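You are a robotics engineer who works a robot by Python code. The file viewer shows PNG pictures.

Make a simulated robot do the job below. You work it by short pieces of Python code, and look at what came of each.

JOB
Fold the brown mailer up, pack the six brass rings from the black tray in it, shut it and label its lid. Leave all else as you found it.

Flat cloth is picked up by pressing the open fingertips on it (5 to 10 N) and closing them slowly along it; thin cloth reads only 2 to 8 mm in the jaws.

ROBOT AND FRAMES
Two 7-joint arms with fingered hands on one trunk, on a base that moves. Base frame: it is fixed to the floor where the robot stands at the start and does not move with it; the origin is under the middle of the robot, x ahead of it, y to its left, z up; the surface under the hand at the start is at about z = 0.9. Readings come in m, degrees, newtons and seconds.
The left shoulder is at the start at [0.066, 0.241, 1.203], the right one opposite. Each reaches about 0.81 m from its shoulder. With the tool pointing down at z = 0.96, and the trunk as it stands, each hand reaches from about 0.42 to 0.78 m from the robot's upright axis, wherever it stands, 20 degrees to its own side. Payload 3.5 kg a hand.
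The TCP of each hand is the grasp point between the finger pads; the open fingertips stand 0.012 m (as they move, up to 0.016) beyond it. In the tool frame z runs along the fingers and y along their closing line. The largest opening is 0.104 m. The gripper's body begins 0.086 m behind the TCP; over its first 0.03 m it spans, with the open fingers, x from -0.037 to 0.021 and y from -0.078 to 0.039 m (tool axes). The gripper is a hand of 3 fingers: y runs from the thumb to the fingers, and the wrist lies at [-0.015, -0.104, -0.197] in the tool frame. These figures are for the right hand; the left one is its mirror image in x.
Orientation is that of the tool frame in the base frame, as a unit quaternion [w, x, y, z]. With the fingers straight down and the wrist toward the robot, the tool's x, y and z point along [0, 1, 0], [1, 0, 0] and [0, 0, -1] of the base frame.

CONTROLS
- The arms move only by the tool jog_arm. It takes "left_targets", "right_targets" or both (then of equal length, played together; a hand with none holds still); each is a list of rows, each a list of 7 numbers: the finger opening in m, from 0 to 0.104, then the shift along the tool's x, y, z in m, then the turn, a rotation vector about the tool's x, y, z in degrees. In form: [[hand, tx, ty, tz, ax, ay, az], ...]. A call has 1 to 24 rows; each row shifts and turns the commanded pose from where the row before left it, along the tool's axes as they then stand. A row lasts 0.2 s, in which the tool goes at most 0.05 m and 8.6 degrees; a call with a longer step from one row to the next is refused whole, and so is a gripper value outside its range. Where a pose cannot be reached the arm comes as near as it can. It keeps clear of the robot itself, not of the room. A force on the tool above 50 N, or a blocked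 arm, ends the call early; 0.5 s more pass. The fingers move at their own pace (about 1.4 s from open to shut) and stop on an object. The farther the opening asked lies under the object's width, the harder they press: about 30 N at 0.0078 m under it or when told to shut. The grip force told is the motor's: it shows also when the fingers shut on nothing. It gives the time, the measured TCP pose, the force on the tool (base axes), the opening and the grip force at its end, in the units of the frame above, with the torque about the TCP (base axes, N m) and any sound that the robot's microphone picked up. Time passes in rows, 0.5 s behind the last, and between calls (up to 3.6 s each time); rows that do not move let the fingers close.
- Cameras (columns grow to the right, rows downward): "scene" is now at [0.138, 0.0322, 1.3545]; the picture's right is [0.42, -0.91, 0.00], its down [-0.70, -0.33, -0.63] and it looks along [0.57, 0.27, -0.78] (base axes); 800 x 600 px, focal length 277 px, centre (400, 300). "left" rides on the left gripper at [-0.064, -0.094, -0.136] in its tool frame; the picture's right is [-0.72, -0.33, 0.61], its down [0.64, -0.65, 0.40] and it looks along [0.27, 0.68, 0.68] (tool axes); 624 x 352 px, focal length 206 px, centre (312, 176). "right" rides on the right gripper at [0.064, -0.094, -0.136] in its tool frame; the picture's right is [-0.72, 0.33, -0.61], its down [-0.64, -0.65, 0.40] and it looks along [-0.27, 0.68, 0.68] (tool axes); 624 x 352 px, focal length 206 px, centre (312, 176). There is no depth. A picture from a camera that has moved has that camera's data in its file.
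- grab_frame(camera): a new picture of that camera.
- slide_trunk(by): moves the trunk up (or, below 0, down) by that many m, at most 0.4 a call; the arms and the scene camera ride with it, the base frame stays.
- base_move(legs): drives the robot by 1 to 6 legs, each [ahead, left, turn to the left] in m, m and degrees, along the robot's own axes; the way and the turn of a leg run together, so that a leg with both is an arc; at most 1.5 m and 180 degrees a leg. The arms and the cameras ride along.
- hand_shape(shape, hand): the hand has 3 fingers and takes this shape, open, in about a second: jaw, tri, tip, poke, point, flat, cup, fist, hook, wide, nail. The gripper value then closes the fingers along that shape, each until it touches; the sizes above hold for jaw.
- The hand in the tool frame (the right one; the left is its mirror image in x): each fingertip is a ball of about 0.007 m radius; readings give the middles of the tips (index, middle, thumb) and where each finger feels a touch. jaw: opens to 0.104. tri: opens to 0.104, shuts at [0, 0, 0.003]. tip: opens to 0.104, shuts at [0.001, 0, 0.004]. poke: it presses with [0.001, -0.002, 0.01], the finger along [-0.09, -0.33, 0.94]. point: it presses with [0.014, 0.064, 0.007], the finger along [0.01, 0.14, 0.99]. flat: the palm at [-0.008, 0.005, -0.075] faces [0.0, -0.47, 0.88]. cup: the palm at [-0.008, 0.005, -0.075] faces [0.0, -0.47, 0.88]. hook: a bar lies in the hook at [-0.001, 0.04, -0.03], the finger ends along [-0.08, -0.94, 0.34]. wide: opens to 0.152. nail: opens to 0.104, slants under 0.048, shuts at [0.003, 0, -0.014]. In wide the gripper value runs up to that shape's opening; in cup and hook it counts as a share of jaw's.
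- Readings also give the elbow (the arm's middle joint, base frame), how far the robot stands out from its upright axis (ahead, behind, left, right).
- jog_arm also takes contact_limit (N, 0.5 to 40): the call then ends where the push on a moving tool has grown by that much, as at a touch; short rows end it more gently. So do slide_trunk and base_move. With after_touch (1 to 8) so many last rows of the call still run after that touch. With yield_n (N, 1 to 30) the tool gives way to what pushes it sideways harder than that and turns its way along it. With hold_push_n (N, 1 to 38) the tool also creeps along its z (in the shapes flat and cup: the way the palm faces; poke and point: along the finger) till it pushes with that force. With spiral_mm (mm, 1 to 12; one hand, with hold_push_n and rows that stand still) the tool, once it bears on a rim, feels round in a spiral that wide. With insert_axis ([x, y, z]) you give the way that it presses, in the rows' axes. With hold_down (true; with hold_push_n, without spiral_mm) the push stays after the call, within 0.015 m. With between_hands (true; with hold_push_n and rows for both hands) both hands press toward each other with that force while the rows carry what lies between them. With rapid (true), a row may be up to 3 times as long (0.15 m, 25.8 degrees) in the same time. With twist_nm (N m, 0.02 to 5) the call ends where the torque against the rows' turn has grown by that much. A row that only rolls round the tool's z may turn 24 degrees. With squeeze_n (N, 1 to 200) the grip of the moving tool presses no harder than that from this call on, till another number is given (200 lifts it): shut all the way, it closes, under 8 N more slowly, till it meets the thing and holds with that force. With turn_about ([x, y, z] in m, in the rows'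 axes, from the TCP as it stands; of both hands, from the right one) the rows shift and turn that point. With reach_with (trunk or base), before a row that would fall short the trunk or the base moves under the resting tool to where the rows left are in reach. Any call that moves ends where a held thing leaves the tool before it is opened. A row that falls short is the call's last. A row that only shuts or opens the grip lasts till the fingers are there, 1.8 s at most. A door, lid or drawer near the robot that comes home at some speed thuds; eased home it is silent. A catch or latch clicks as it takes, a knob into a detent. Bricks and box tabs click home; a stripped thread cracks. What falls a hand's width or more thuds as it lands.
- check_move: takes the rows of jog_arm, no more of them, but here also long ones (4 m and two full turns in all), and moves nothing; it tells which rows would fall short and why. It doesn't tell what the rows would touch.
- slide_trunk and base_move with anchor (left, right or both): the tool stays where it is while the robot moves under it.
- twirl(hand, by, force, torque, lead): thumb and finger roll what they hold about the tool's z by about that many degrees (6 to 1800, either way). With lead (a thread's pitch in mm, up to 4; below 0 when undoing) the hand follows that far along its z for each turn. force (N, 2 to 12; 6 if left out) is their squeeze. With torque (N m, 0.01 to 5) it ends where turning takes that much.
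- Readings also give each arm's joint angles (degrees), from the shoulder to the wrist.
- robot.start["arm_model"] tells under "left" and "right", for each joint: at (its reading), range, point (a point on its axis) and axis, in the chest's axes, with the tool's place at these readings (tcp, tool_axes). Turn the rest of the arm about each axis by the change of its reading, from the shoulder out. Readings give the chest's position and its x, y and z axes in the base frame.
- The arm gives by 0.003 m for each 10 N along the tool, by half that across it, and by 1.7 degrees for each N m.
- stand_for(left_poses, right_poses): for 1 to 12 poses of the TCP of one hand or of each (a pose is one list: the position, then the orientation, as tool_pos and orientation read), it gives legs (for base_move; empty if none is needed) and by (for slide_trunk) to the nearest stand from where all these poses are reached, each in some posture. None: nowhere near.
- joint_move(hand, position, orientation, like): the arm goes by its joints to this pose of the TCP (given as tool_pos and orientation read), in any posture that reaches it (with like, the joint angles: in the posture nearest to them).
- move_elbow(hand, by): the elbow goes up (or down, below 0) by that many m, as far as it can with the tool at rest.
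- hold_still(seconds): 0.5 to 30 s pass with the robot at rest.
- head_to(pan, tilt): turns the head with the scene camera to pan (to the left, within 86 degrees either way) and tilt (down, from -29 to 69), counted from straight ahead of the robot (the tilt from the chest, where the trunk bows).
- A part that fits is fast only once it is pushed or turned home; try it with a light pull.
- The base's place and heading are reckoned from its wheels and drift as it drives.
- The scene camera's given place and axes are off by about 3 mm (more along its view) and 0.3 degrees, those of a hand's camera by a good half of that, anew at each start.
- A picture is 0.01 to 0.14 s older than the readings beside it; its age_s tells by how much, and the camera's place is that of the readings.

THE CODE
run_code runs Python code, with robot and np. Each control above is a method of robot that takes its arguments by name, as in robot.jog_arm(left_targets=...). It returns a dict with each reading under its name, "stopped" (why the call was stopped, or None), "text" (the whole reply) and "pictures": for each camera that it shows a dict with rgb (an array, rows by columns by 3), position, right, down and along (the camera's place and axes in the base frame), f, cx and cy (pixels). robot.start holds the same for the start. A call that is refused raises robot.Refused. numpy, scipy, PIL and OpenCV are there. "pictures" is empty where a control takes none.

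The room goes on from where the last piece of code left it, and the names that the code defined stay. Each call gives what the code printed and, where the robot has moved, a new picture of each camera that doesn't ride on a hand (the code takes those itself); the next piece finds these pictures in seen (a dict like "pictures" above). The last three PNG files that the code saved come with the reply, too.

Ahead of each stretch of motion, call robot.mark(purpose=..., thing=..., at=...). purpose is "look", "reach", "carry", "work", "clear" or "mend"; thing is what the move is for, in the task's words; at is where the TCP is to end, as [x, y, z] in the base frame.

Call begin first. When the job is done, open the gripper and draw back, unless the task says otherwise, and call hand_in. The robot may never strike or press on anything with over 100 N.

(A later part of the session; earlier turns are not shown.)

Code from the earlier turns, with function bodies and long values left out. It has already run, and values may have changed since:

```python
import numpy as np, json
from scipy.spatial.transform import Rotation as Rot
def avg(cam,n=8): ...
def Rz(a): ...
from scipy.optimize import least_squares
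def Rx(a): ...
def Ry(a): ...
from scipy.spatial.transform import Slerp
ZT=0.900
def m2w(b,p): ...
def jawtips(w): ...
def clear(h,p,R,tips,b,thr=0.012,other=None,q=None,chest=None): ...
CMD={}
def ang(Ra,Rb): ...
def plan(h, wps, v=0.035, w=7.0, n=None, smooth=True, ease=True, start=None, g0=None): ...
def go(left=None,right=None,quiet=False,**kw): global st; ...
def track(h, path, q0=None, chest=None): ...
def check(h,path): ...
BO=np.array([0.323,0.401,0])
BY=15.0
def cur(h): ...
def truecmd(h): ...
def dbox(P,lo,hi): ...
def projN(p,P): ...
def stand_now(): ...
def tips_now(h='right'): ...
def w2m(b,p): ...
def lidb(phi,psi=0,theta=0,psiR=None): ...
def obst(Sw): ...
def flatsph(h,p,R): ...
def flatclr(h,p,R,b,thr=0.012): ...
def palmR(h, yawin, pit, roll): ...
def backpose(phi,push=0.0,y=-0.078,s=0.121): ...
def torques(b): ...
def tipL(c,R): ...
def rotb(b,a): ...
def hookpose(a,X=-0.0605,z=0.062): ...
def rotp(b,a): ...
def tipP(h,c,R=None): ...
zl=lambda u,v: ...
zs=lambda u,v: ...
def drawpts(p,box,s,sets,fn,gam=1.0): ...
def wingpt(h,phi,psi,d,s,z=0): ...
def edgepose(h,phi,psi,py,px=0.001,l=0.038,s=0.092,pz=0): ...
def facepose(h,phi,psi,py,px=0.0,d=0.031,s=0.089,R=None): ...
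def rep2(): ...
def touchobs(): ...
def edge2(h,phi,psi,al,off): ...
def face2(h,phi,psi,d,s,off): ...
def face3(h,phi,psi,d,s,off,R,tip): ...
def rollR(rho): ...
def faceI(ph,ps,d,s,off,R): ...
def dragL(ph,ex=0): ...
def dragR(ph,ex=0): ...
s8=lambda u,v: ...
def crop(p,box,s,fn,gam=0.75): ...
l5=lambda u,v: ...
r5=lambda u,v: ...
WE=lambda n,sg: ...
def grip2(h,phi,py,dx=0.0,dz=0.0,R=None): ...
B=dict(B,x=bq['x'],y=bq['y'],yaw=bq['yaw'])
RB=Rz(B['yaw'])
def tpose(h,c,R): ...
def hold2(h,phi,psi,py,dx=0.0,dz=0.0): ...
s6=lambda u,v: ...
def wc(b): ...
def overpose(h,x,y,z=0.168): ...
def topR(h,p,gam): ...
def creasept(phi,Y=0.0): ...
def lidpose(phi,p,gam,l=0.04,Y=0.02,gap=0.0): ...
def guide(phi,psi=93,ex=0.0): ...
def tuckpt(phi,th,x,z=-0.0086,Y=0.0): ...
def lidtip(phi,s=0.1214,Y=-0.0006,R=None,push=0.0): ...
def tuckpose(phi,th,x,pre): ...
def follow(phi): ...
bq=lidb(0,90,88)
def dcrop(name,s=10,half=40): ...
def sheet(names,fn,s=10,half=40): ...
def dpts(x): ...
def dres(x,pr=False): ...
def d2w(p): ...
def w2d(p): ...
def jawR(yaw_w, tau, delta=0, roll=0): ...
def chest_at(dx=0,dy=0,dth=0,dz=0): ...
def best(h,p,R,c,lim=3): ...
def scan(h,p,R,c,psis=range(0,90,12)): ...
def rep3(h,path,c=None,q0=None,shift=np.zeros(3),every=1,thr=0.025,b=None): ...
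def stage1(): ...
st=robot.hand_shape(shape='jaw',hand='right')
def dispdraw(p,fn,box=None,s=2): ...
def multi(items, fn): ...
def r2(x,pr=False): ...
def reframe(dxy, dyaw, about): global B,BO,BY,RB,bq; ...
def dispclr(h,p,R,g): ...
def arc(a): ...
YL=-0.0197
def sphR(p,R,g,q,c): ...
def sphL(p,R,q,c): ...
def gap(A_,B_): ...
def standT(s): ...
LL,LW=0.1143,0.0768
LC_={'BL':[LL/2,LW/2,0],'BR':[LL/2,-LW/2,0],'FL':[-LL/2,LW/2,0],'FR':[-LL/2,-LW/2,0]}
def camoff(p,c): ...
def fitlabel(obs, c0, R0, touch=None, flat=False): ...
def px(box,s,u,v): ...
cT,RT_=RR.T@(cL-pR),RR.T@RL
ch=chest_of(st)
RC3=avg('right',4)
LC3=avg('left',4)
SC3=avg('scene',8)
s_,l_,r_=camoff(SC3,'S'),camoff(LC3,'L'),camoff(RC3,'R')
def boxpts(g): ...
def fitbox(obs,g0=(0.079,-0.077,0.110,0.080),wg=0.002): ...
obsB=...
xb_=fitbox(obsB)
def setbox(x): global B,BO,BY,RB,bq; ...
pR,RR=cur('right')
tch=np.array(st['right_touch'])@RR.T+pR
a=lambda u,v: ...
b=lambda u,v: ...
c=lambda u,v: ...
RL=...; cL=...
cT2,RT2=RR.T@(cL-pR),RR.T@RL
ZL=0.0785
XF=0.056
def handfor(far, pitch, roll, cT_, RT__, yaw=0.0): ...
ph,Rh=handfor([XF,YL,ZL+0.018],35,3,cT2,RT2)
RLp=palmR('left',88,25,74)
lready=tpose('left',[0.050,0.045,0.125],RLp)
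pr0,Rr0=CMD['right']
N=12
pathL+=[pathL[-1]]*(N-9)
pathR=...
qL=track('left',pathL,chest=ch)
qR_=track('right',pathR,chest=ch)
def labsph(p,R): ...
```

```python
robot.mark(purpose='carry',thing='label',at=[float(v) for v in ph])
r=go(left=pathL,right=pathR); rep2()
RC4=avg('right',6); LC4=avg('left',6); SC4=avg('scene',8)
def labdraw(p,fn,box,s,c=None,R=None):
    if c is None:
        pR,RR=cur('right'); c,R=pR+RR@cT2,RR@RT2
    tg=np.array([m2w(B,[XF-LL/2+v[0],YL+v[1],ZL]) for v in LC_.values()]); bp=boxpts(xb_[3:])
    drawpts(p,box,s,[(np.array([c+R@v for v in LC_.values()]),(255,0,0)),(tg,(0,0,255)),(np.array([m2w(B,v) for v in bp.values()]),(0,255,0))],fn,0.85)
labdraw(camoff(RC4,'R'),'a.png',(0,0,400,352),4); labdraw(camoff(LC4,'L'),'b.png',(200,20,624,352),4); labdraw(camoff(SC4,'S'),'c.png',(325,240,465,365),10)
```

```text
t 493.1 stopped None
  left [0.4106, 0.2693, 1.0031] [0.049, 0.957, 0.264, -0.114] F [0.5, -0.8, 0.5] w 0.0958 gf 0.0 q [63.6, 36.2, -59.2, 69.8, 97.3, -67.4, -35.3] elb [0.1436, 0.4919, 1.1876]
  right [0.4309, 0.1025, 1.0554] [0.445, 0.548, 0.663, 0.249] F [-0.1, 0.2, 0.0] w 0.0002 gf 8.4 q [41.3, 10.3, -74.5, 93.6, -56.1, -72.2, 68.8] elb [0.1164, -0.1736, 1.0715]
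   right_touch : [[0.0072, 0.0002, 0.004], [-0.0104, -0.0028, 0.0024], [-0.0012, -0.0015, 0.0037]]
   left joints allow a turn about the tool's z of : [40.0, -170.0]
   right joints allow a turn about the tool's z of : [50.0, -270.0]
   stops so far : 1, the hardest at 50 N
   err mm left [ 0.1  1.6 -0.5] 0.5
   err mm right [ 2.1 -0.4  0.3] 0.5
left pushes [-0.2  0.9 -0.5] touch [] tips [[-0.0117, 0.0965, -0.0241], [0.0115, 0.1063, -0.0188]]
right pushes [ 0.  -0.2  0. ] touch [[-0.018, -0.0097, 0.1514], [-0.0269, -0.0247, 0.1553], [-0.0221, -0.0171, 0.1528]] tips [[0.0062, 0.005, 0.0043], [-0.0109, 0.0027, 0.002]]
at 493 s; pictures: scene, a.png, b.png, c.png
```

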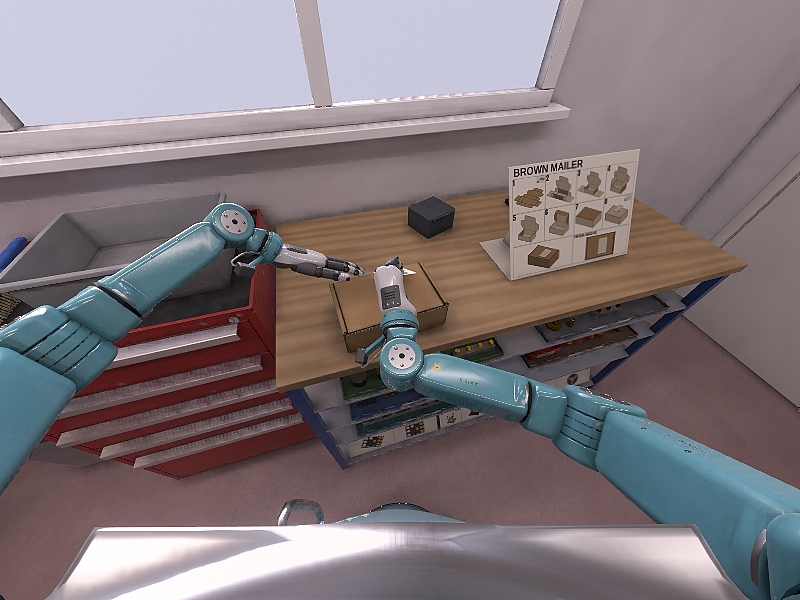

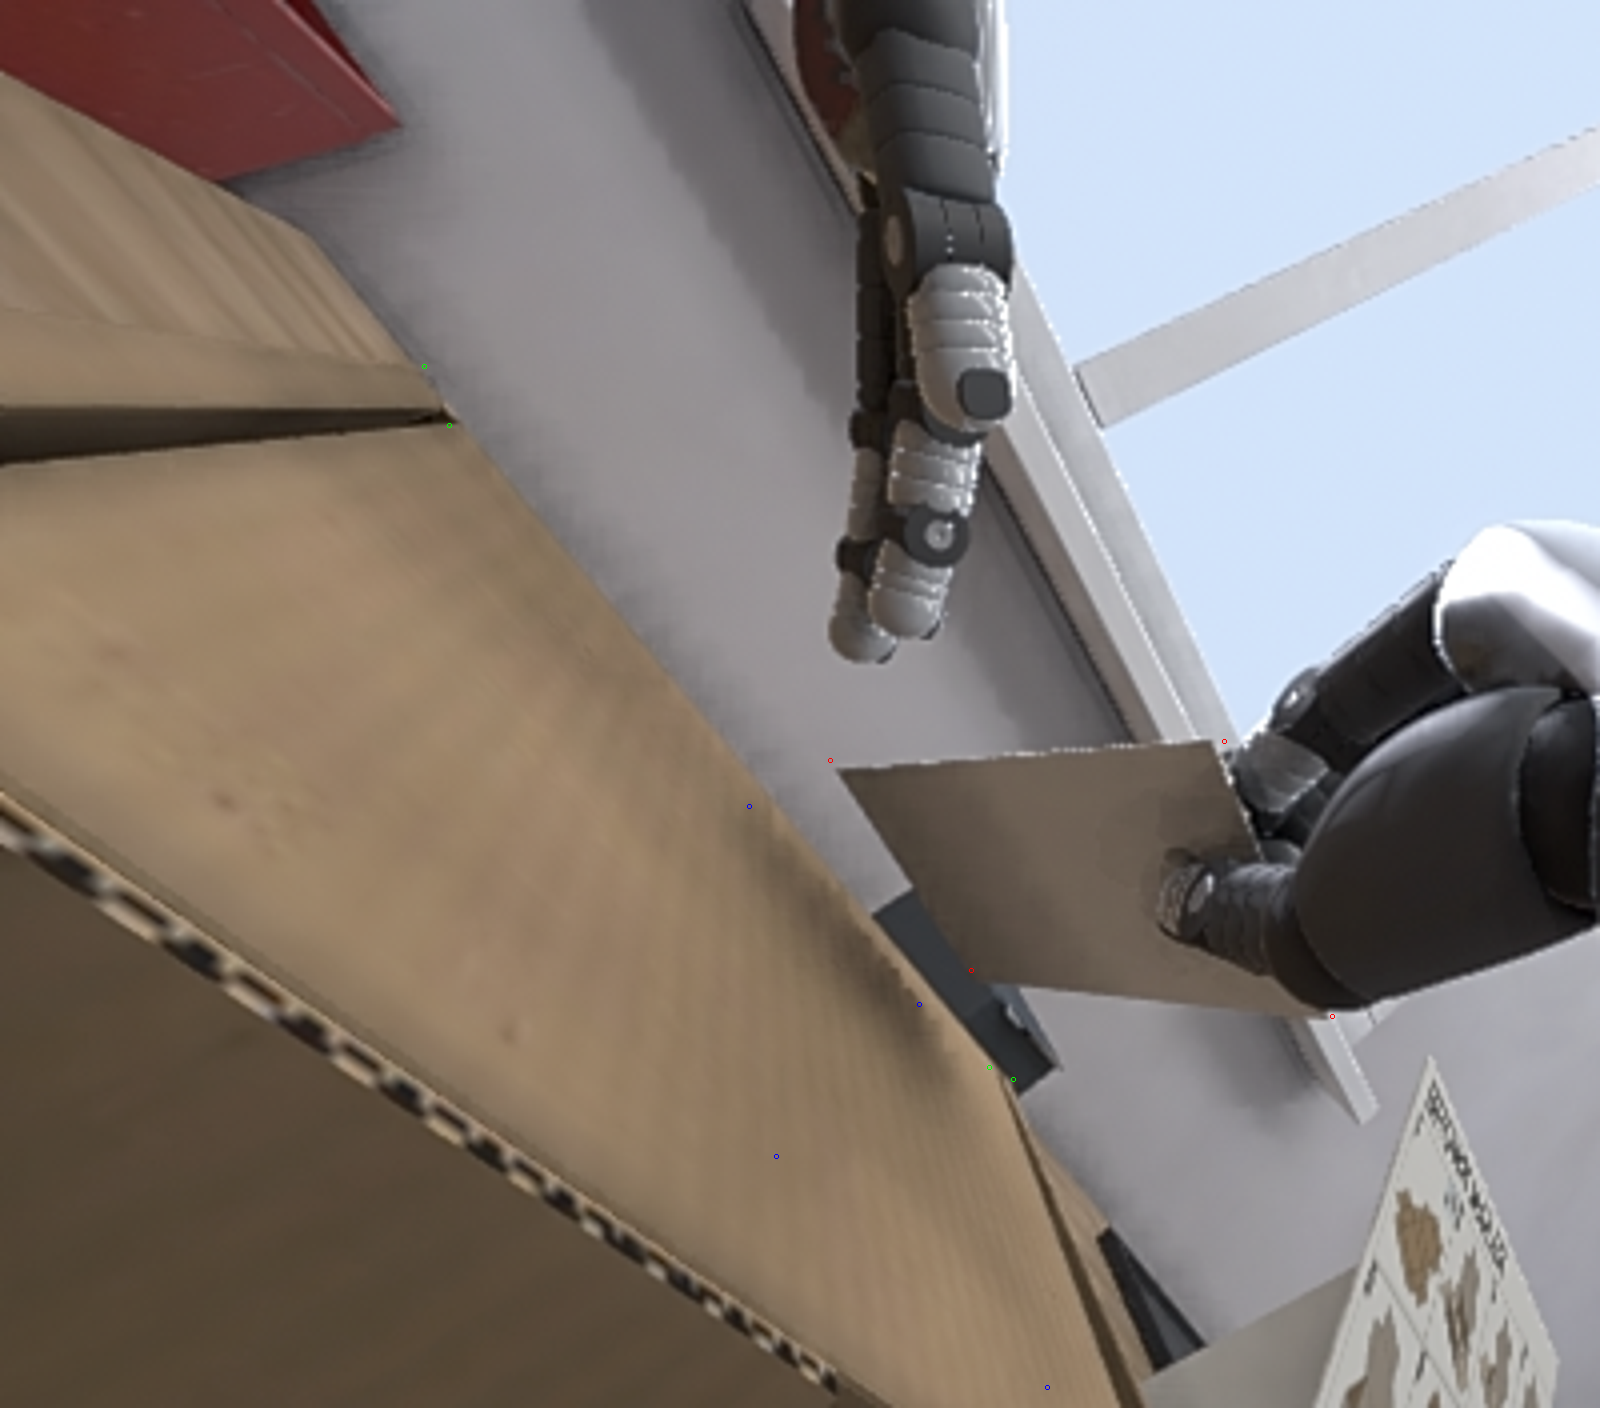

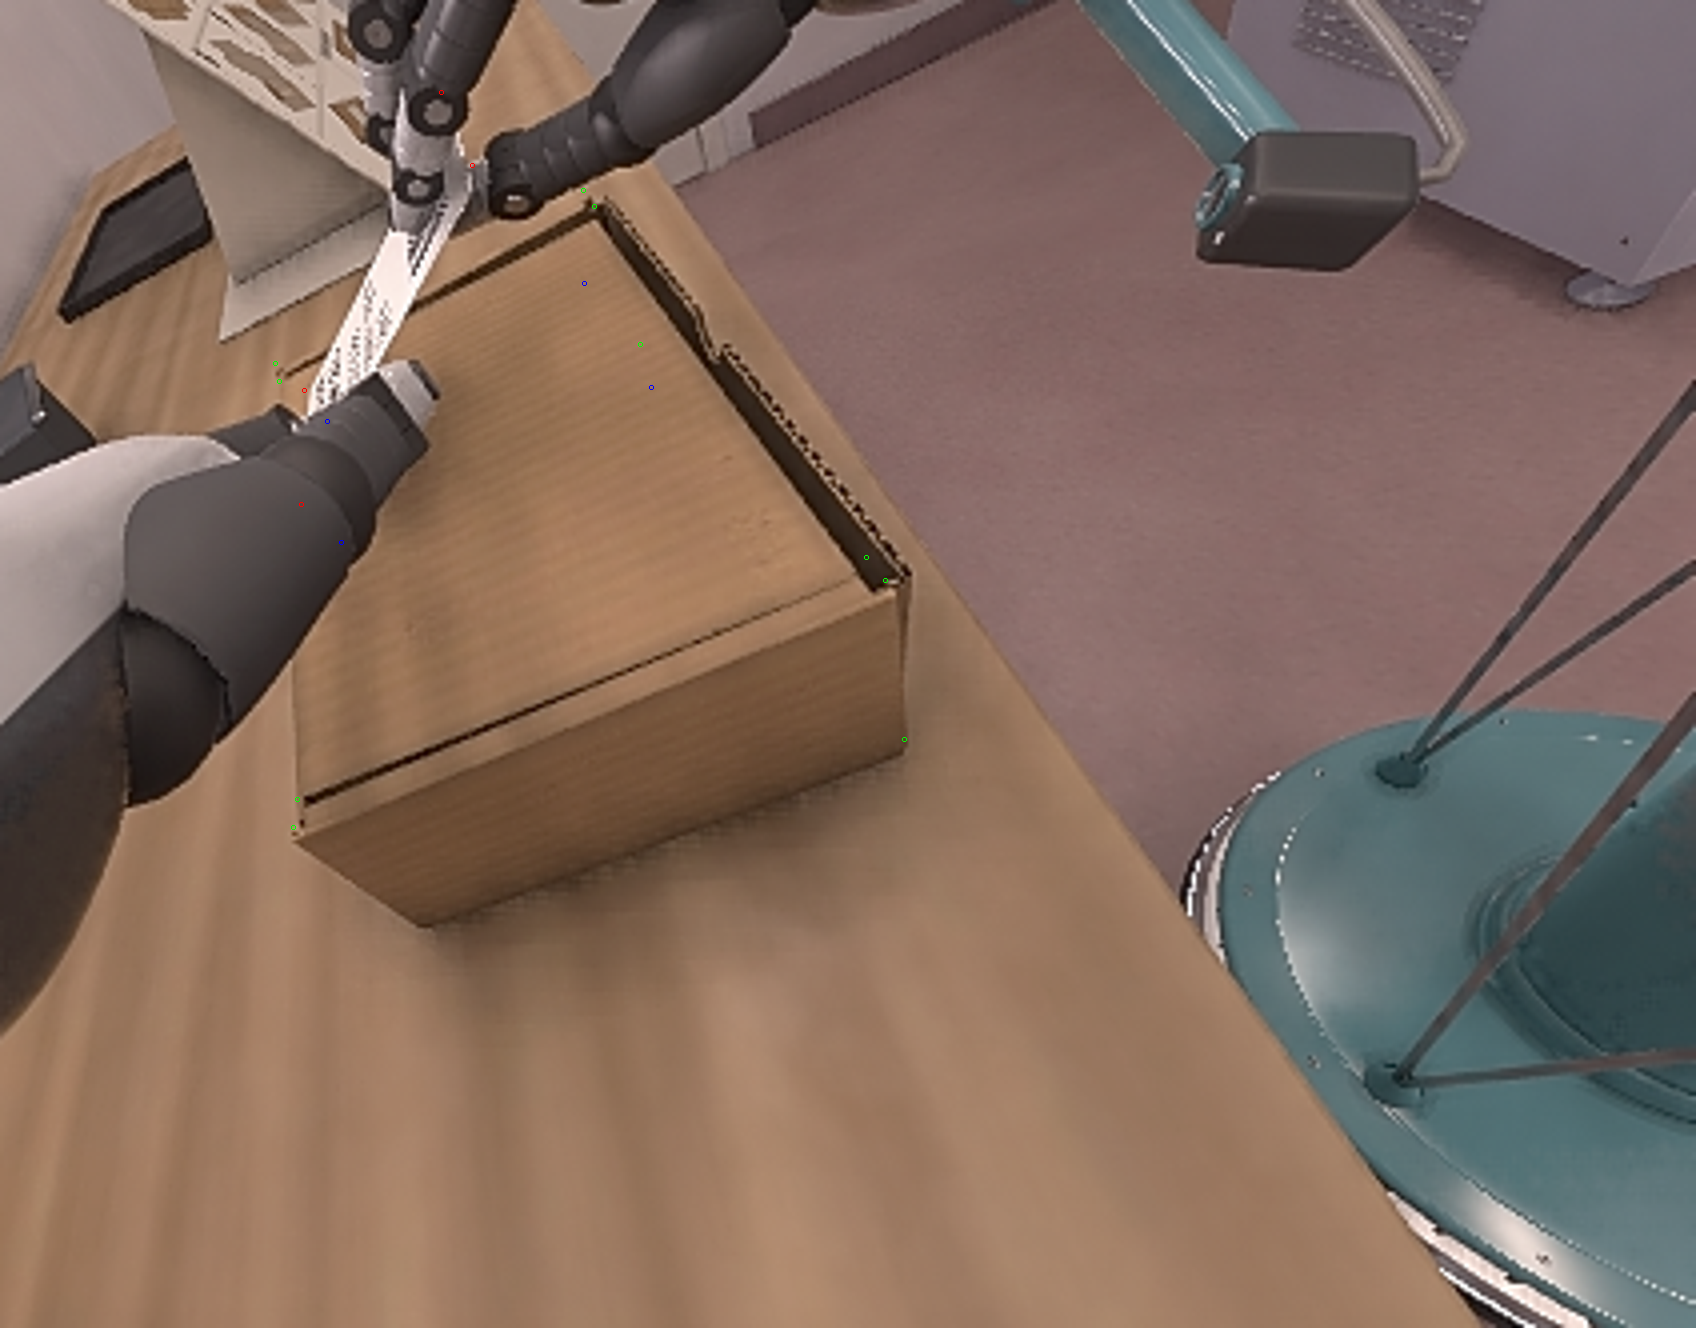

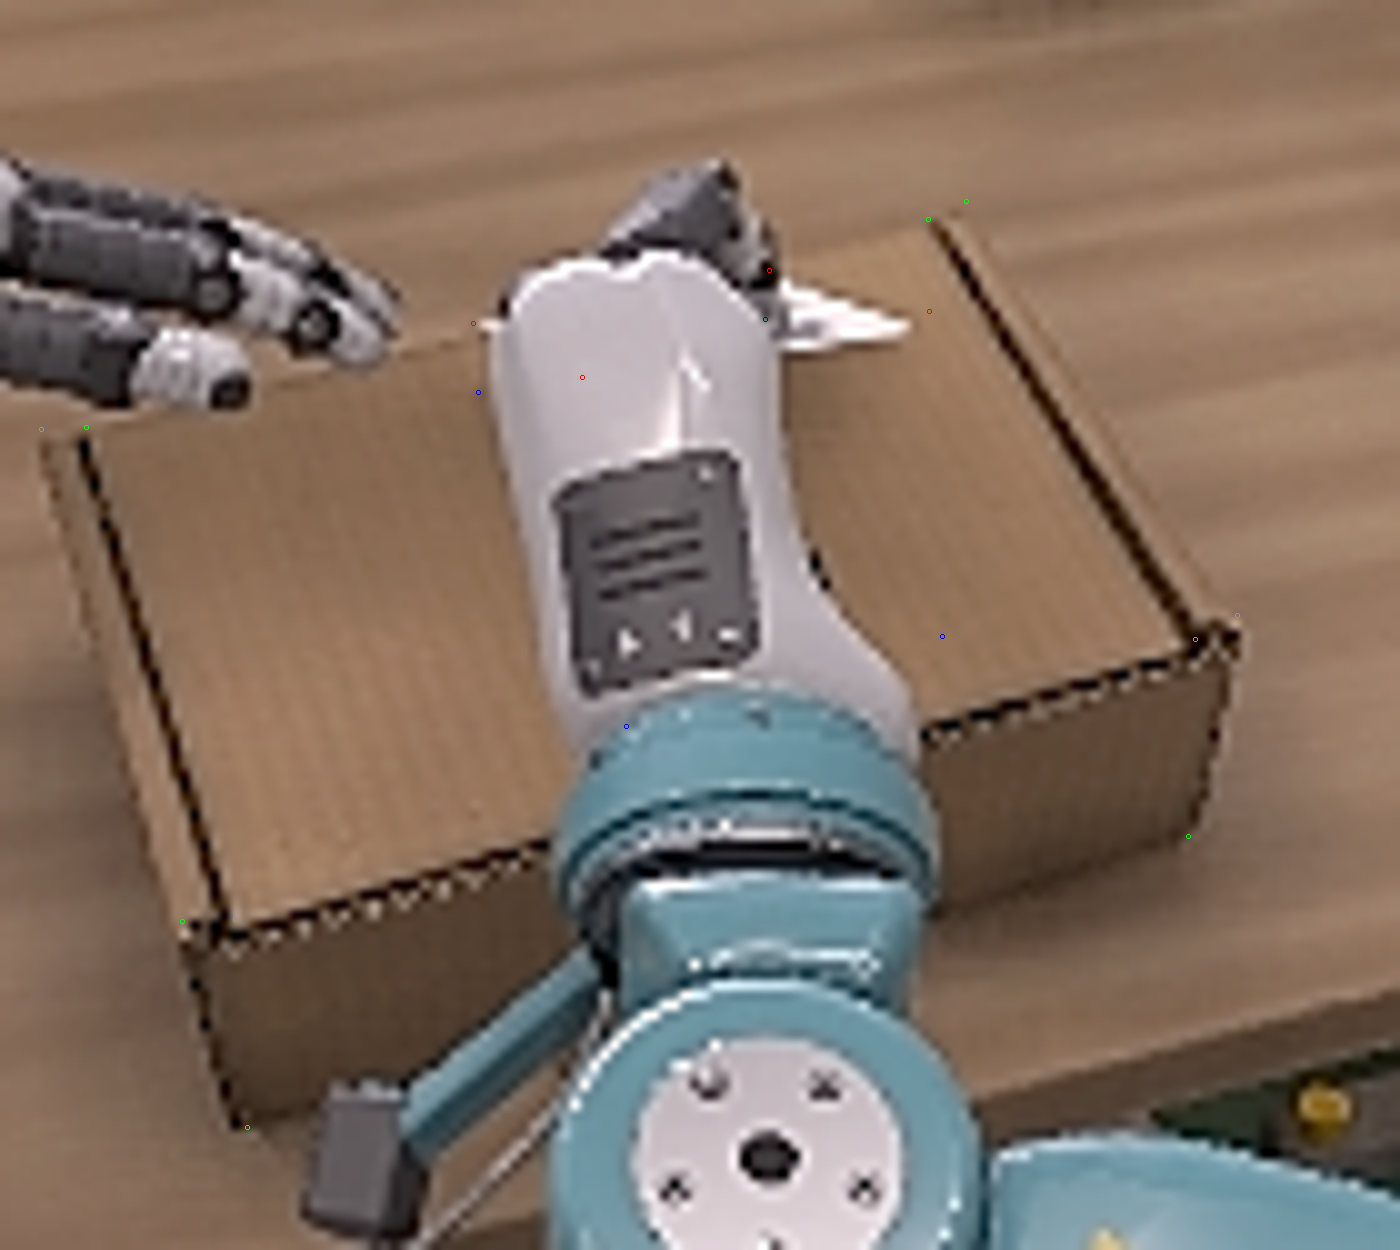

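```python
def boxpts(g):
    xb,xf,yl,zl=g[:4]; zf,xo,yo,zo=g[4:8] if len(g)>4 else (zl,0.078,0.1235,0.081)
    return dict(BR=[xb,-yl,zl],BL=[xb,yl,zl],FR=[xf,-yl,zf],FL=[xf,yl,zf],oBR=[xo,-yo,zo],oFR=[-xo,-yo,zo],oBL=[xo,yo,zo],oFL=[-xo,yo,zo],bFL=[-0.080,0.123,0],bFR=[-0.080,-0.123,0],bBL=[0.080,0.123,0])
def fitbox(obs,g0=(0.079,-0.076,0.112,0.079,0.077,0.079,0.125,0.081),wg=0.002):
    def res(x):
        bb=dict(B,x=x[0],y=x[1],yaw=x[2]); P={k:m2w(bb,v) for k,v in boxpts(x[3:]).items()}; out=[]
        for p,uv,k in obs:
            if isinstance(k,str): out+=list(projN(p,P[k][None])[0]-uv)
            else:
                a,b_=P[k[0]]-p['position'],P[k[1]]-p['position']; n=np.cross(a,b_); n/=np.linalg.norm(n)
                d=p['along']+(uv[0]-p['cx'])/p['f']*p['right']+(uv[1]-p['cy'])/p['f']*p['down']; out.append(p['f']*(n@d))
        return np.r_[out,(x[3:]-g0)/wg]
    s=least_squares(res,np.r_[B['x'],B['y'],B['yaw'],g0],x_scale=[0.01,0.01,1]+[0.01]*len(g0),loss='soft_l1'); print('res',np.round(s.fun,1))
    print('shift',np.round(w2m(B,[s.x[0],s.x[1],ZT])[:2]*1000,1),'dyaw',round(s.x[2]-B['yaw'],2),'lid',np.round(s.x[3:],4)); return s.x
s4,l4,r4=camoff(SC4,'S'),camoff(LC4,'L'),camoff(RC4,'R')
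a=lambda u,v:px((325,240),10,u,v); b=lambda u,v:px((200,20),4,u,v); c=lambda u,v:px((0,0),4,u,v)
obs4=[(s4,a(90,440),'BL'),(s4,a(230,920),'FL'),(s4,a(1185,648),'FR'),(s4,a(925,222),'BR'),(s4,a(38,442),'oBL'),(s4,a(965,208),'oBR'),(s4,a(235,1130),'bFL'),(s4,a(1195,835),'bFR'),
(l4,b(295,840),'oBL'),(l4,b(895,598),'oFL'),(l4,b(422,927),'bBL'),(l4,b(903,752),'bFL'),(l4,b(303,797),'BL'),(l4,b(597,220),'FR'),(l4,b(850,572),('FL','FR')),(l4,b(288,381),'BR'),(l4,b(600,672),('BL','FL')),
(r4,c(447,423),'BL'),(r4,c(420,368),'oBL'),(r4,c(1003,1080),'BR'),(r4,c(0,466),('BL','FL')),(r4,c(1120,1405),('BR','FR'))]
xb_=fitbox(obs4+obsB[9:]); setbox(xb_)
pR,RR=cur('right'); tch=np.array(st['right_touch'])@RR.T+pR
cL,RL=fitlabel([(r4,c(835,770),'BL'),(r4,c(975,980),'BR'),(r4,c(1211,739),'FL'),(r4,c(1320,1019),('BR','FR')),(r4,c(1262,858),('FL','FR')),
 (l4,b(313,388),'BR'),(l4,b(472,192),'FL'),(l4,b(380,362),('BL','FL')),(l4,b(390,233),('BR','FR')),(s4,a(915,326),'FR'),(s4,a(475,324),'BL'),(s4,a(790,350),('FL','FR'))],pR+RR@cT2,RR@RT2,tch)
print('yaw,pitch,roll (box)',np.round(Rot.from_matrix(RB.T@RL).as_euler('ZYX',degrees=True),1),'touch in label',np.round((tch-cL)@RL,4))
cT3,RT3=RR.T@(cL-pR),RR.T@RL; print(np.round(cT3,4),ang(RT3,RT2))
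print({k:np.round(w2m(B,cL+RL@v),4) for k,v in LC_.items()})
```

```text
res [-0.2 -0.9  0.2  0.   0.4 -0.4  1.   0.2 -0.3 -1.2  0.6 -0.6  0.1 -0.2
 -0.1 -0.1 -1.2 -0.6 -0.8 -2.   0.  -0.2  0.6 -1.1  0.  -0.7 -1.1 -0.6
 -0.7 -1.  -1.5 -1.   1.4  0.2 -1.8 -1.1 -1.8 -1.9  0.  -1.4 -0.8  0.1
  0.  -1.2 -0.1  1.  -1.   0.5  1.7  0.2  0.7 -1.9  0.9  0.2  0.   0.8
 -1.1 -2.  -0.3  0.5 -0.1 -1.8  0.1  0.  -0.8]
shift [0.5 0. ] dyaw -0.21 lid [ 0.075  -0.0766  0.1131  0.0787  0.0734  0.0792  0.1251  0.0794]
res [-1.  -0.2 -0.2  0.4 -0.3 -0.6  0.2 -0.1 -0.9 -0.2 -0.2 -3.6  1.2  1.5
  1.  -0.3  0.7 -0.3  0.5  1.6  0.9  1. ]
yaw,pitch,roll (box) [-2.4 35.   3.2] touch in label [[-0.0374  0.0104  0.0016]
 [-0.0464 -0.0051  0.0009]
 [-0.0413  0.0027  0.001 ]]
[ 0.0142 -0.0031  0.0421] 2.4524985580236764
{'BL': array([0.0601, 0.0151, 0.0971]), 'BR': array([ 0.0545, -0.0615,  0.0937]), 'FL': array([-0.0335,  0.0189,  0.1626]), 'FR': array([-0.0391, -0.0576,  0.1592])}
at 493 s; pictures: none, as the robot has not moved
```

```python
XF=0.0555; ZL=0.078
pc0,Rc0=CMD['right']; pR,RR=cur('right'); off=pR-pc0
far_now=cL+RL@[LL/2,0,0]; Rr2=Rz(2.6)@Rc0
farT=m2w(B,[XF,YL,ZL+0.0012])
p1=farT+Rz(2.6)@(pR-far_now)-off*0.5
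def parc(th): return p1+RB@np.array([-0.0985*(np.cos(np.radians(th))-np.cos(np.radians(35))),0,0.0985*(np.sin(np.radians(th))-np.sin(np.radians(35)))])
path=plan('right',[(p1+[0,0,0.004],Rr2,0)],n=3)+[(p1,Rr2,0)]+[(parc(t),Rr2,0) for t in (32,28.5,25,22,20,19.5)]
print(np.round(w2m(B,pc0),4),np.round(w2m(B,p1),4),np.round(w2m(B,parc(19.5)),4))
bq2=dict(bq,lid=bq['lid']+1.8)
for x in path[3::2]: print(clear('right',*x[:2],jawtips(0),bq2,0.035,None,np.array(st['right_joint angles']),ch))
check('right',path)
```

```text
[-0.0259 -0.0132  0.1551] [-0.0271 -0.014   0.139 ] [-0.0392 -0.014   0.1154]
[]
['thumb-front:33', 'thumb-lid:28', 'thumb-tuck:31']
['thumb-front:22', 'thumb-lid:18', 'thumb-tuck:20']
['thumb-front:18', 'fing-lid:34', 'thumb-lid:14', 'thumb-tuck:16']
check right every row is in reach
right fingertips at the last pose, as now bent (base frame): [[0.423, 0.104, 1.016], [0.421, 0.088, 1.021], [0.415, 0.095, 1.009]]
at 493 s; pictures: scene
```

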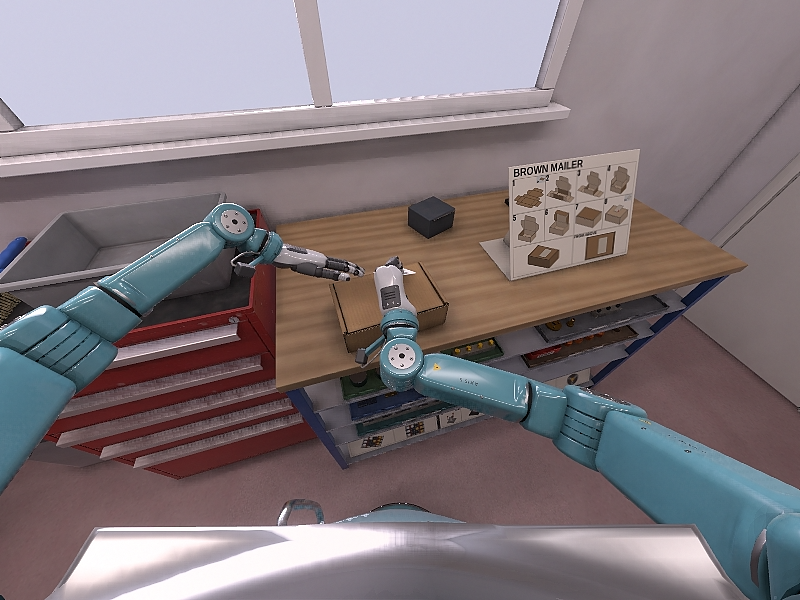

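```python
path=plan('right',[(p1+[0,0,0.004],Rr2,0)],n=3)+[(p1,Rr2,0)]+[(parc(t),Rr2,0) for t in (32,28.5,25,21.5,19,18)]+[(parc(18),Rr2,0)]*2
robot.mark(purpose='carry',thing='label',at=[float(v) for v in parc(18)])
r=go(right=path,contact_limit=4); rep2()
RC5=avg('right',6); LC5=avg('left',6); SC5=avg('scene',8)
Rl_=RB@Ry(18); cl_=m2w(B,[XF,YL,ZL])-Rl_@[LL/2,0,0]
labdraw(camoff(RC5,'R'),'a.png',(130,120,400,320),6,cl_,Rl_); labdraw(camoff(LC5,'L'),'b.png',(240,30,450,200),7,cl_,Rl_); labdraw(camoff(SC5,'S'),'c.png',(325,240,465,365),9,cl_,Rl_)
```

```text
t 495.8 stopped None
  right [0.4168, 0.0973, 1.0153] [0.442, 0.531, 0.675, 0.26] F [-0.7, 0.5, 0.8] w 0.0002 gf 8.2 q [38.7, 12.8, -78.1, 91.2, -60.8, -70.2, 76.2] elb [0.1026, -0.188, 1.0646]
   left_mean force : [0.02, -0.07, 0.2]
   right_mean force : [-0.07, -0.22, 0.75]
   right_touch : [[0.0074, 0.0004, 0.005], [-0.0099, -0.004, 0.0025], [-0.0005, -0.0018, 0.0017]]
   right joints allow a turn about the tool's z of : [50.0, -270.0]
   stops so far : 1, the hardest at 50 N
   err mm right [1.  0.2 2.3] 0.2
left pushes [ 0.   0.1 -0.2] touch [] tips [[-0.0117, 0.0965, -0.0241], [0.0115, 0.1063, -0.0188]]
right pushes [ 0.1  0.2 -0.8] touch [[-0.0328, -0.0095, 0.1109], [-0.0423, -0.0245, 0.114], [-0.0389, -0.0155, 0.1132]] tips [[0.0062, 0.005, 0.0043], [-0.0111, 0.0013, 0.0016]]
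at 496 s; pictures: scene, a.png, b.png, c.png
```

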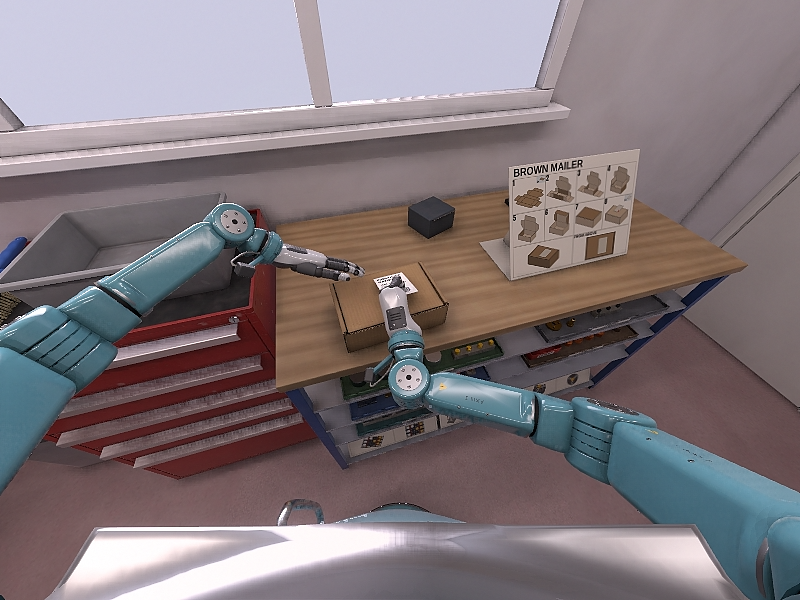

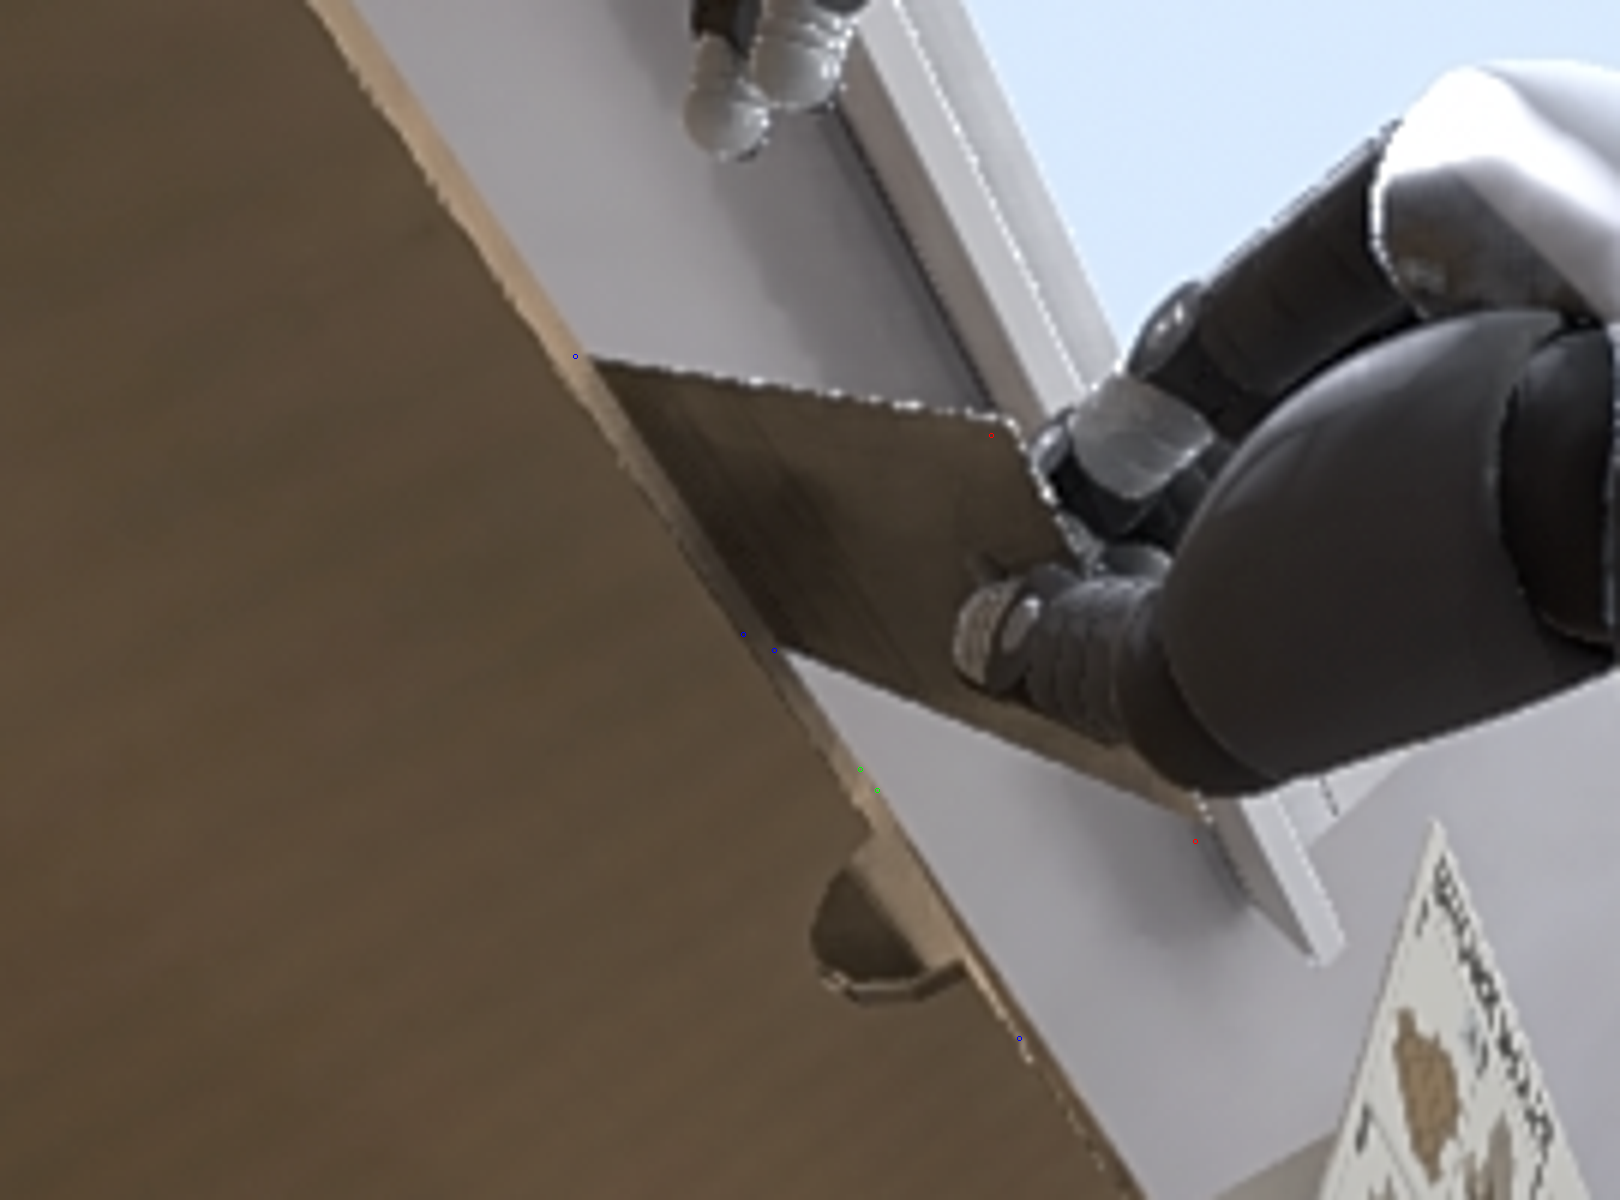

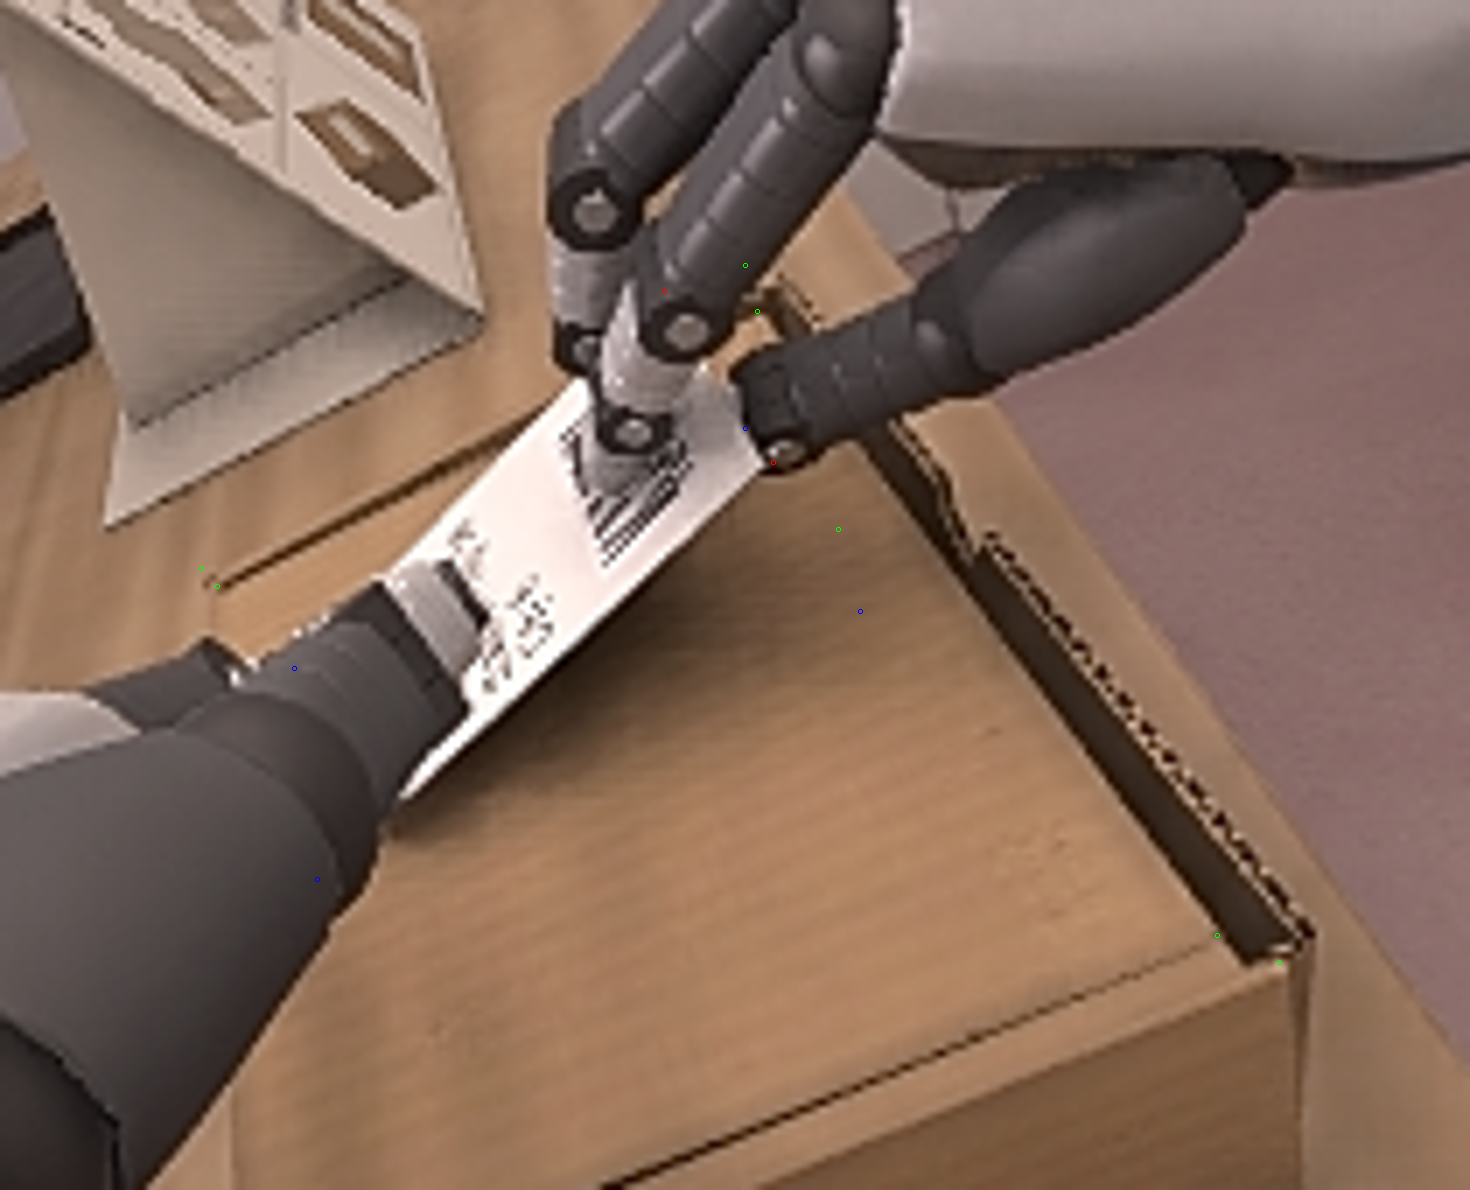

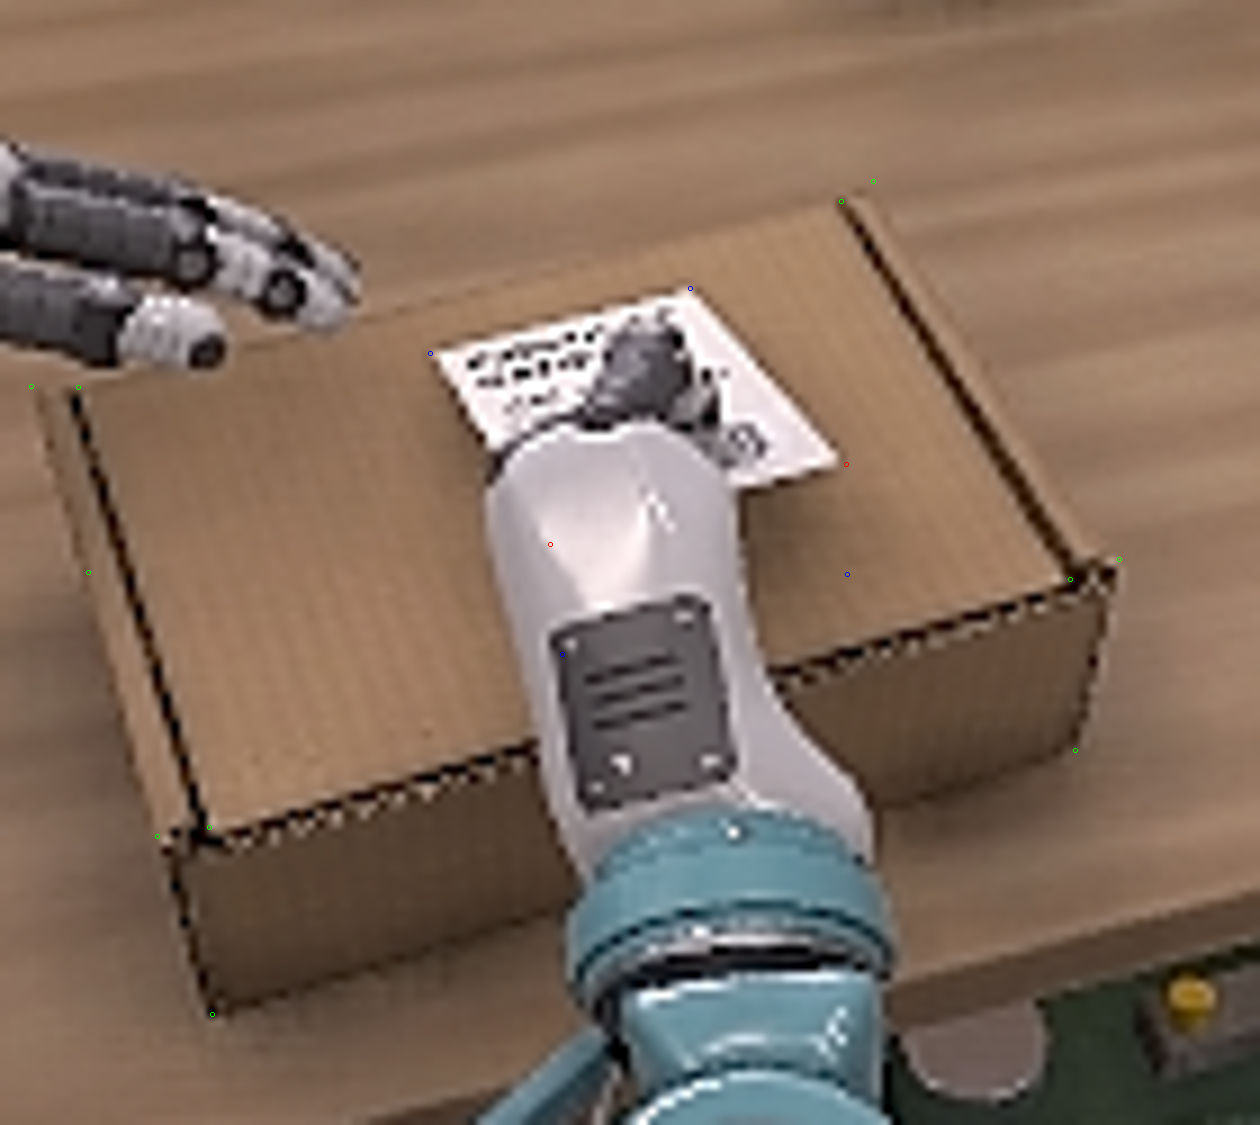

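```python
print(truecmd('left'))
pin=[0.047,-0.014,0.0885]
pathL=plan('left',[tpose('left',[0.048,0.0,0.106],RLp),tpose('left',[pin[0],pin[1],0.094],RLp)],v=0.018)
qL=track('left',pathL+[tpose('left',pin,RLp)],chest=ch); B_=sphR(*cur('right'),0.012,np.array(st['right_joint angles']),ch)
Rl_=RB@Ry(19); cl_=m2w(B,[XF,YL,ZL+0.0005])-Rl_@[LL/2,0,0]
for x,q in zip(pathL+[tpose('left',pin,RLp)],qL):
    S_,N_=flatsph('left',*x[:2]); tp=np.array(st['left_fingertips'])@x[1].T+x[0]
    dl=dbox((tp-cl_)@Rl_,[-LL/2,-LW/2,-0.0005],[LL/2,LW/2,0.0005])-0.007
    print(np.round(q).astype(int).tolist(),gap(sphL(*x[:2],q,ch),B_),np.round(dl*1000,1),np.round(w2m(B,tp[1]),4))
check('left',pathL)
```

```text
[-0.0005955  -0.001508    0.00059646]
[64, 35, -59, 69, 96, -67, -35] (0.056, [0.03, 0.04, 0.13], [-0.03, 0.0, 0.15]) [39.7 34.4 75.9] [0.0497 0.0365 0.1205]
[64, 32, -61, 67, 96, -66, -35] (0.048, [-0.01, 0.07, 0.15], [-0.04, 0.01, 0.15]) [28.2 24.7 60.7] [0.0494 0.0204 0.1146]
[65, 30, -62, 64, 96, -65, -35] (0.035, [-0.01, 0.05, 0.14], [-0.04, 0.01, 0.15]) [19.8 17.1 45.9] [0.0487 0.0056 0.1069]
[65, 27, -63, 61, 96, -64, -36] (0.025, [-0.01, 0.04, 0.13], [-0.03, 0.0, 0.15]) [10.4  7.8 31.1] [ 0.0479 -0.0079  0.0973]
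[65, 26, -63, 60, 96, -63, -37] (0.023, [-0.01, 0.03, 0.13], [-0.03, -0.0, 0.14]) [ 5.2  2.5 24.1] [ 0.0474 -0.0135  0.0919]
[64, 26, -63, 59, 96, -63, -37] (0.025, [-0.01, 0.03, 0.12], [-0.03, -0.0, 0.14]) [-0.  -2.7 19.3] [ 0.0474 -0.0135  0.0864]
check left every row is in reach
left fingertips at the last pose, as now bent (base frame): [[0.473, 0.127, 1.003], [0.497, 0.129, 0.992], [0.435, 0.151, 1.031]]
at 496 s; pictures: scene
```

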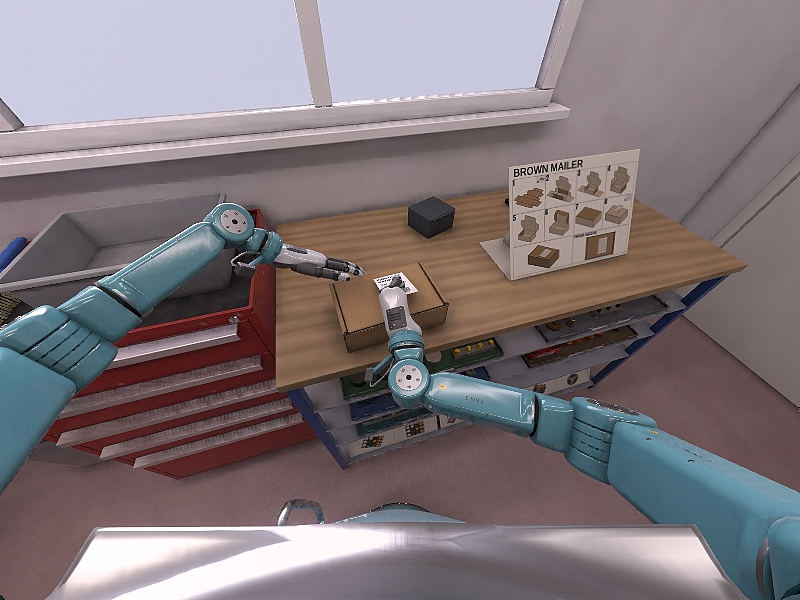

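```python
robot.mark(purpose='work',thing='label',at=[float(v) for v in tpose('left',pin,RLp)[0]])
pathL=plan('left',[tpose('left',[0.048,0.0,0.107],RLp),tpose('left',[pin[0],pin[1],0.096],RLp)],v=0.018)
r=go(left=pathL,quiet=True)
r=go(left=[tpose('left',[pin[0],pin[1],z],RLp) for z in (0.0935,0.091,0.089,0.0875,0.0875,0.0875)],contact_limit=2.5); rep2()
print([np.round(w2m(B,t),4) for t in tips_now('left')])
RC6=avg('right',6); LC6=avg('left',6); SC6=avg('scene',8)
labdraw(camoff(RC6,'R'),'a.png',(130,120,400,320),5,cl_,Rl_); labdraw(camoff(LC6,'L'),'b.png',(240,30,480,230),6,cl_,Rl_); labdraw(camoff(SC6,'S'),'c.png',(325,240,465,365),9,cl_,Rl_)
```

```text
t 499.0 stopped stopped in row 6 (left hand): the force on the tool changed by as much as was asked; the commanded pose now lies on the row's line, as far along as the tool got
  left [0.4289, 0.211, 0.9677] [0.059, 0.957, 0.259, -0.117] F [0.0, -0.2, 1.1] w 0.0958 gf 0.1 q [63.0, 25.2, -60.1, 58.7, 94.6, -63.6, -38.5] elb [0.1658, 0.4398, 1.172]
   left_mean force : [-1.08, 0.83, 2.08]
   left_touch : [None, [0.0104, 0.1055, -0.0138], None]
   right_mean force : [-0.28, -0.23, 0.22]
   right_touch : [[0.0078, 0.0003, 0.0051], [-0.0101, -0.0044, 0.004], [-0.0003, -0.0025, 0.0015]]
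   left joints allow a turn about the tool's z of : [20.0, -140.0]
   stops so far : 1, the hardest at 50 N
   stopped in row 6 (left hand) : the force on the tool changed by as much as was asked; the commanded pose now lies on the row's line, as far along as the tool got
   err mm left [0. 0. 0.] 0.0
left pushes [ 0.7 -1.2 -2.1] touch [None, [0.044, -0.0135, 0.0839], None] tips [[-0.0117, 0.0965, -0.0241], [0.0113, 0.1065, -0.0199]]
right pushes [ 0.3  0.1 -0.2] touch [[-0.0326, -0.0093, 0.1108], [-0.0414, -0.0255, 0.1132], [-0.0393, -0.0154, 0.1128]] tips [[0.0062, 0.005, 0.0043], [-0.0111, 0.0013, 0.0016]]
[array([ 0.0241, -0.0066,  0.098 ]), array([ 0.0468, -0.0144,  0.089 ]), array([-0.0037,  0.0298,  0.126 ])]
at 499 s; pictures: scene, a.png, b.png, c.png
```

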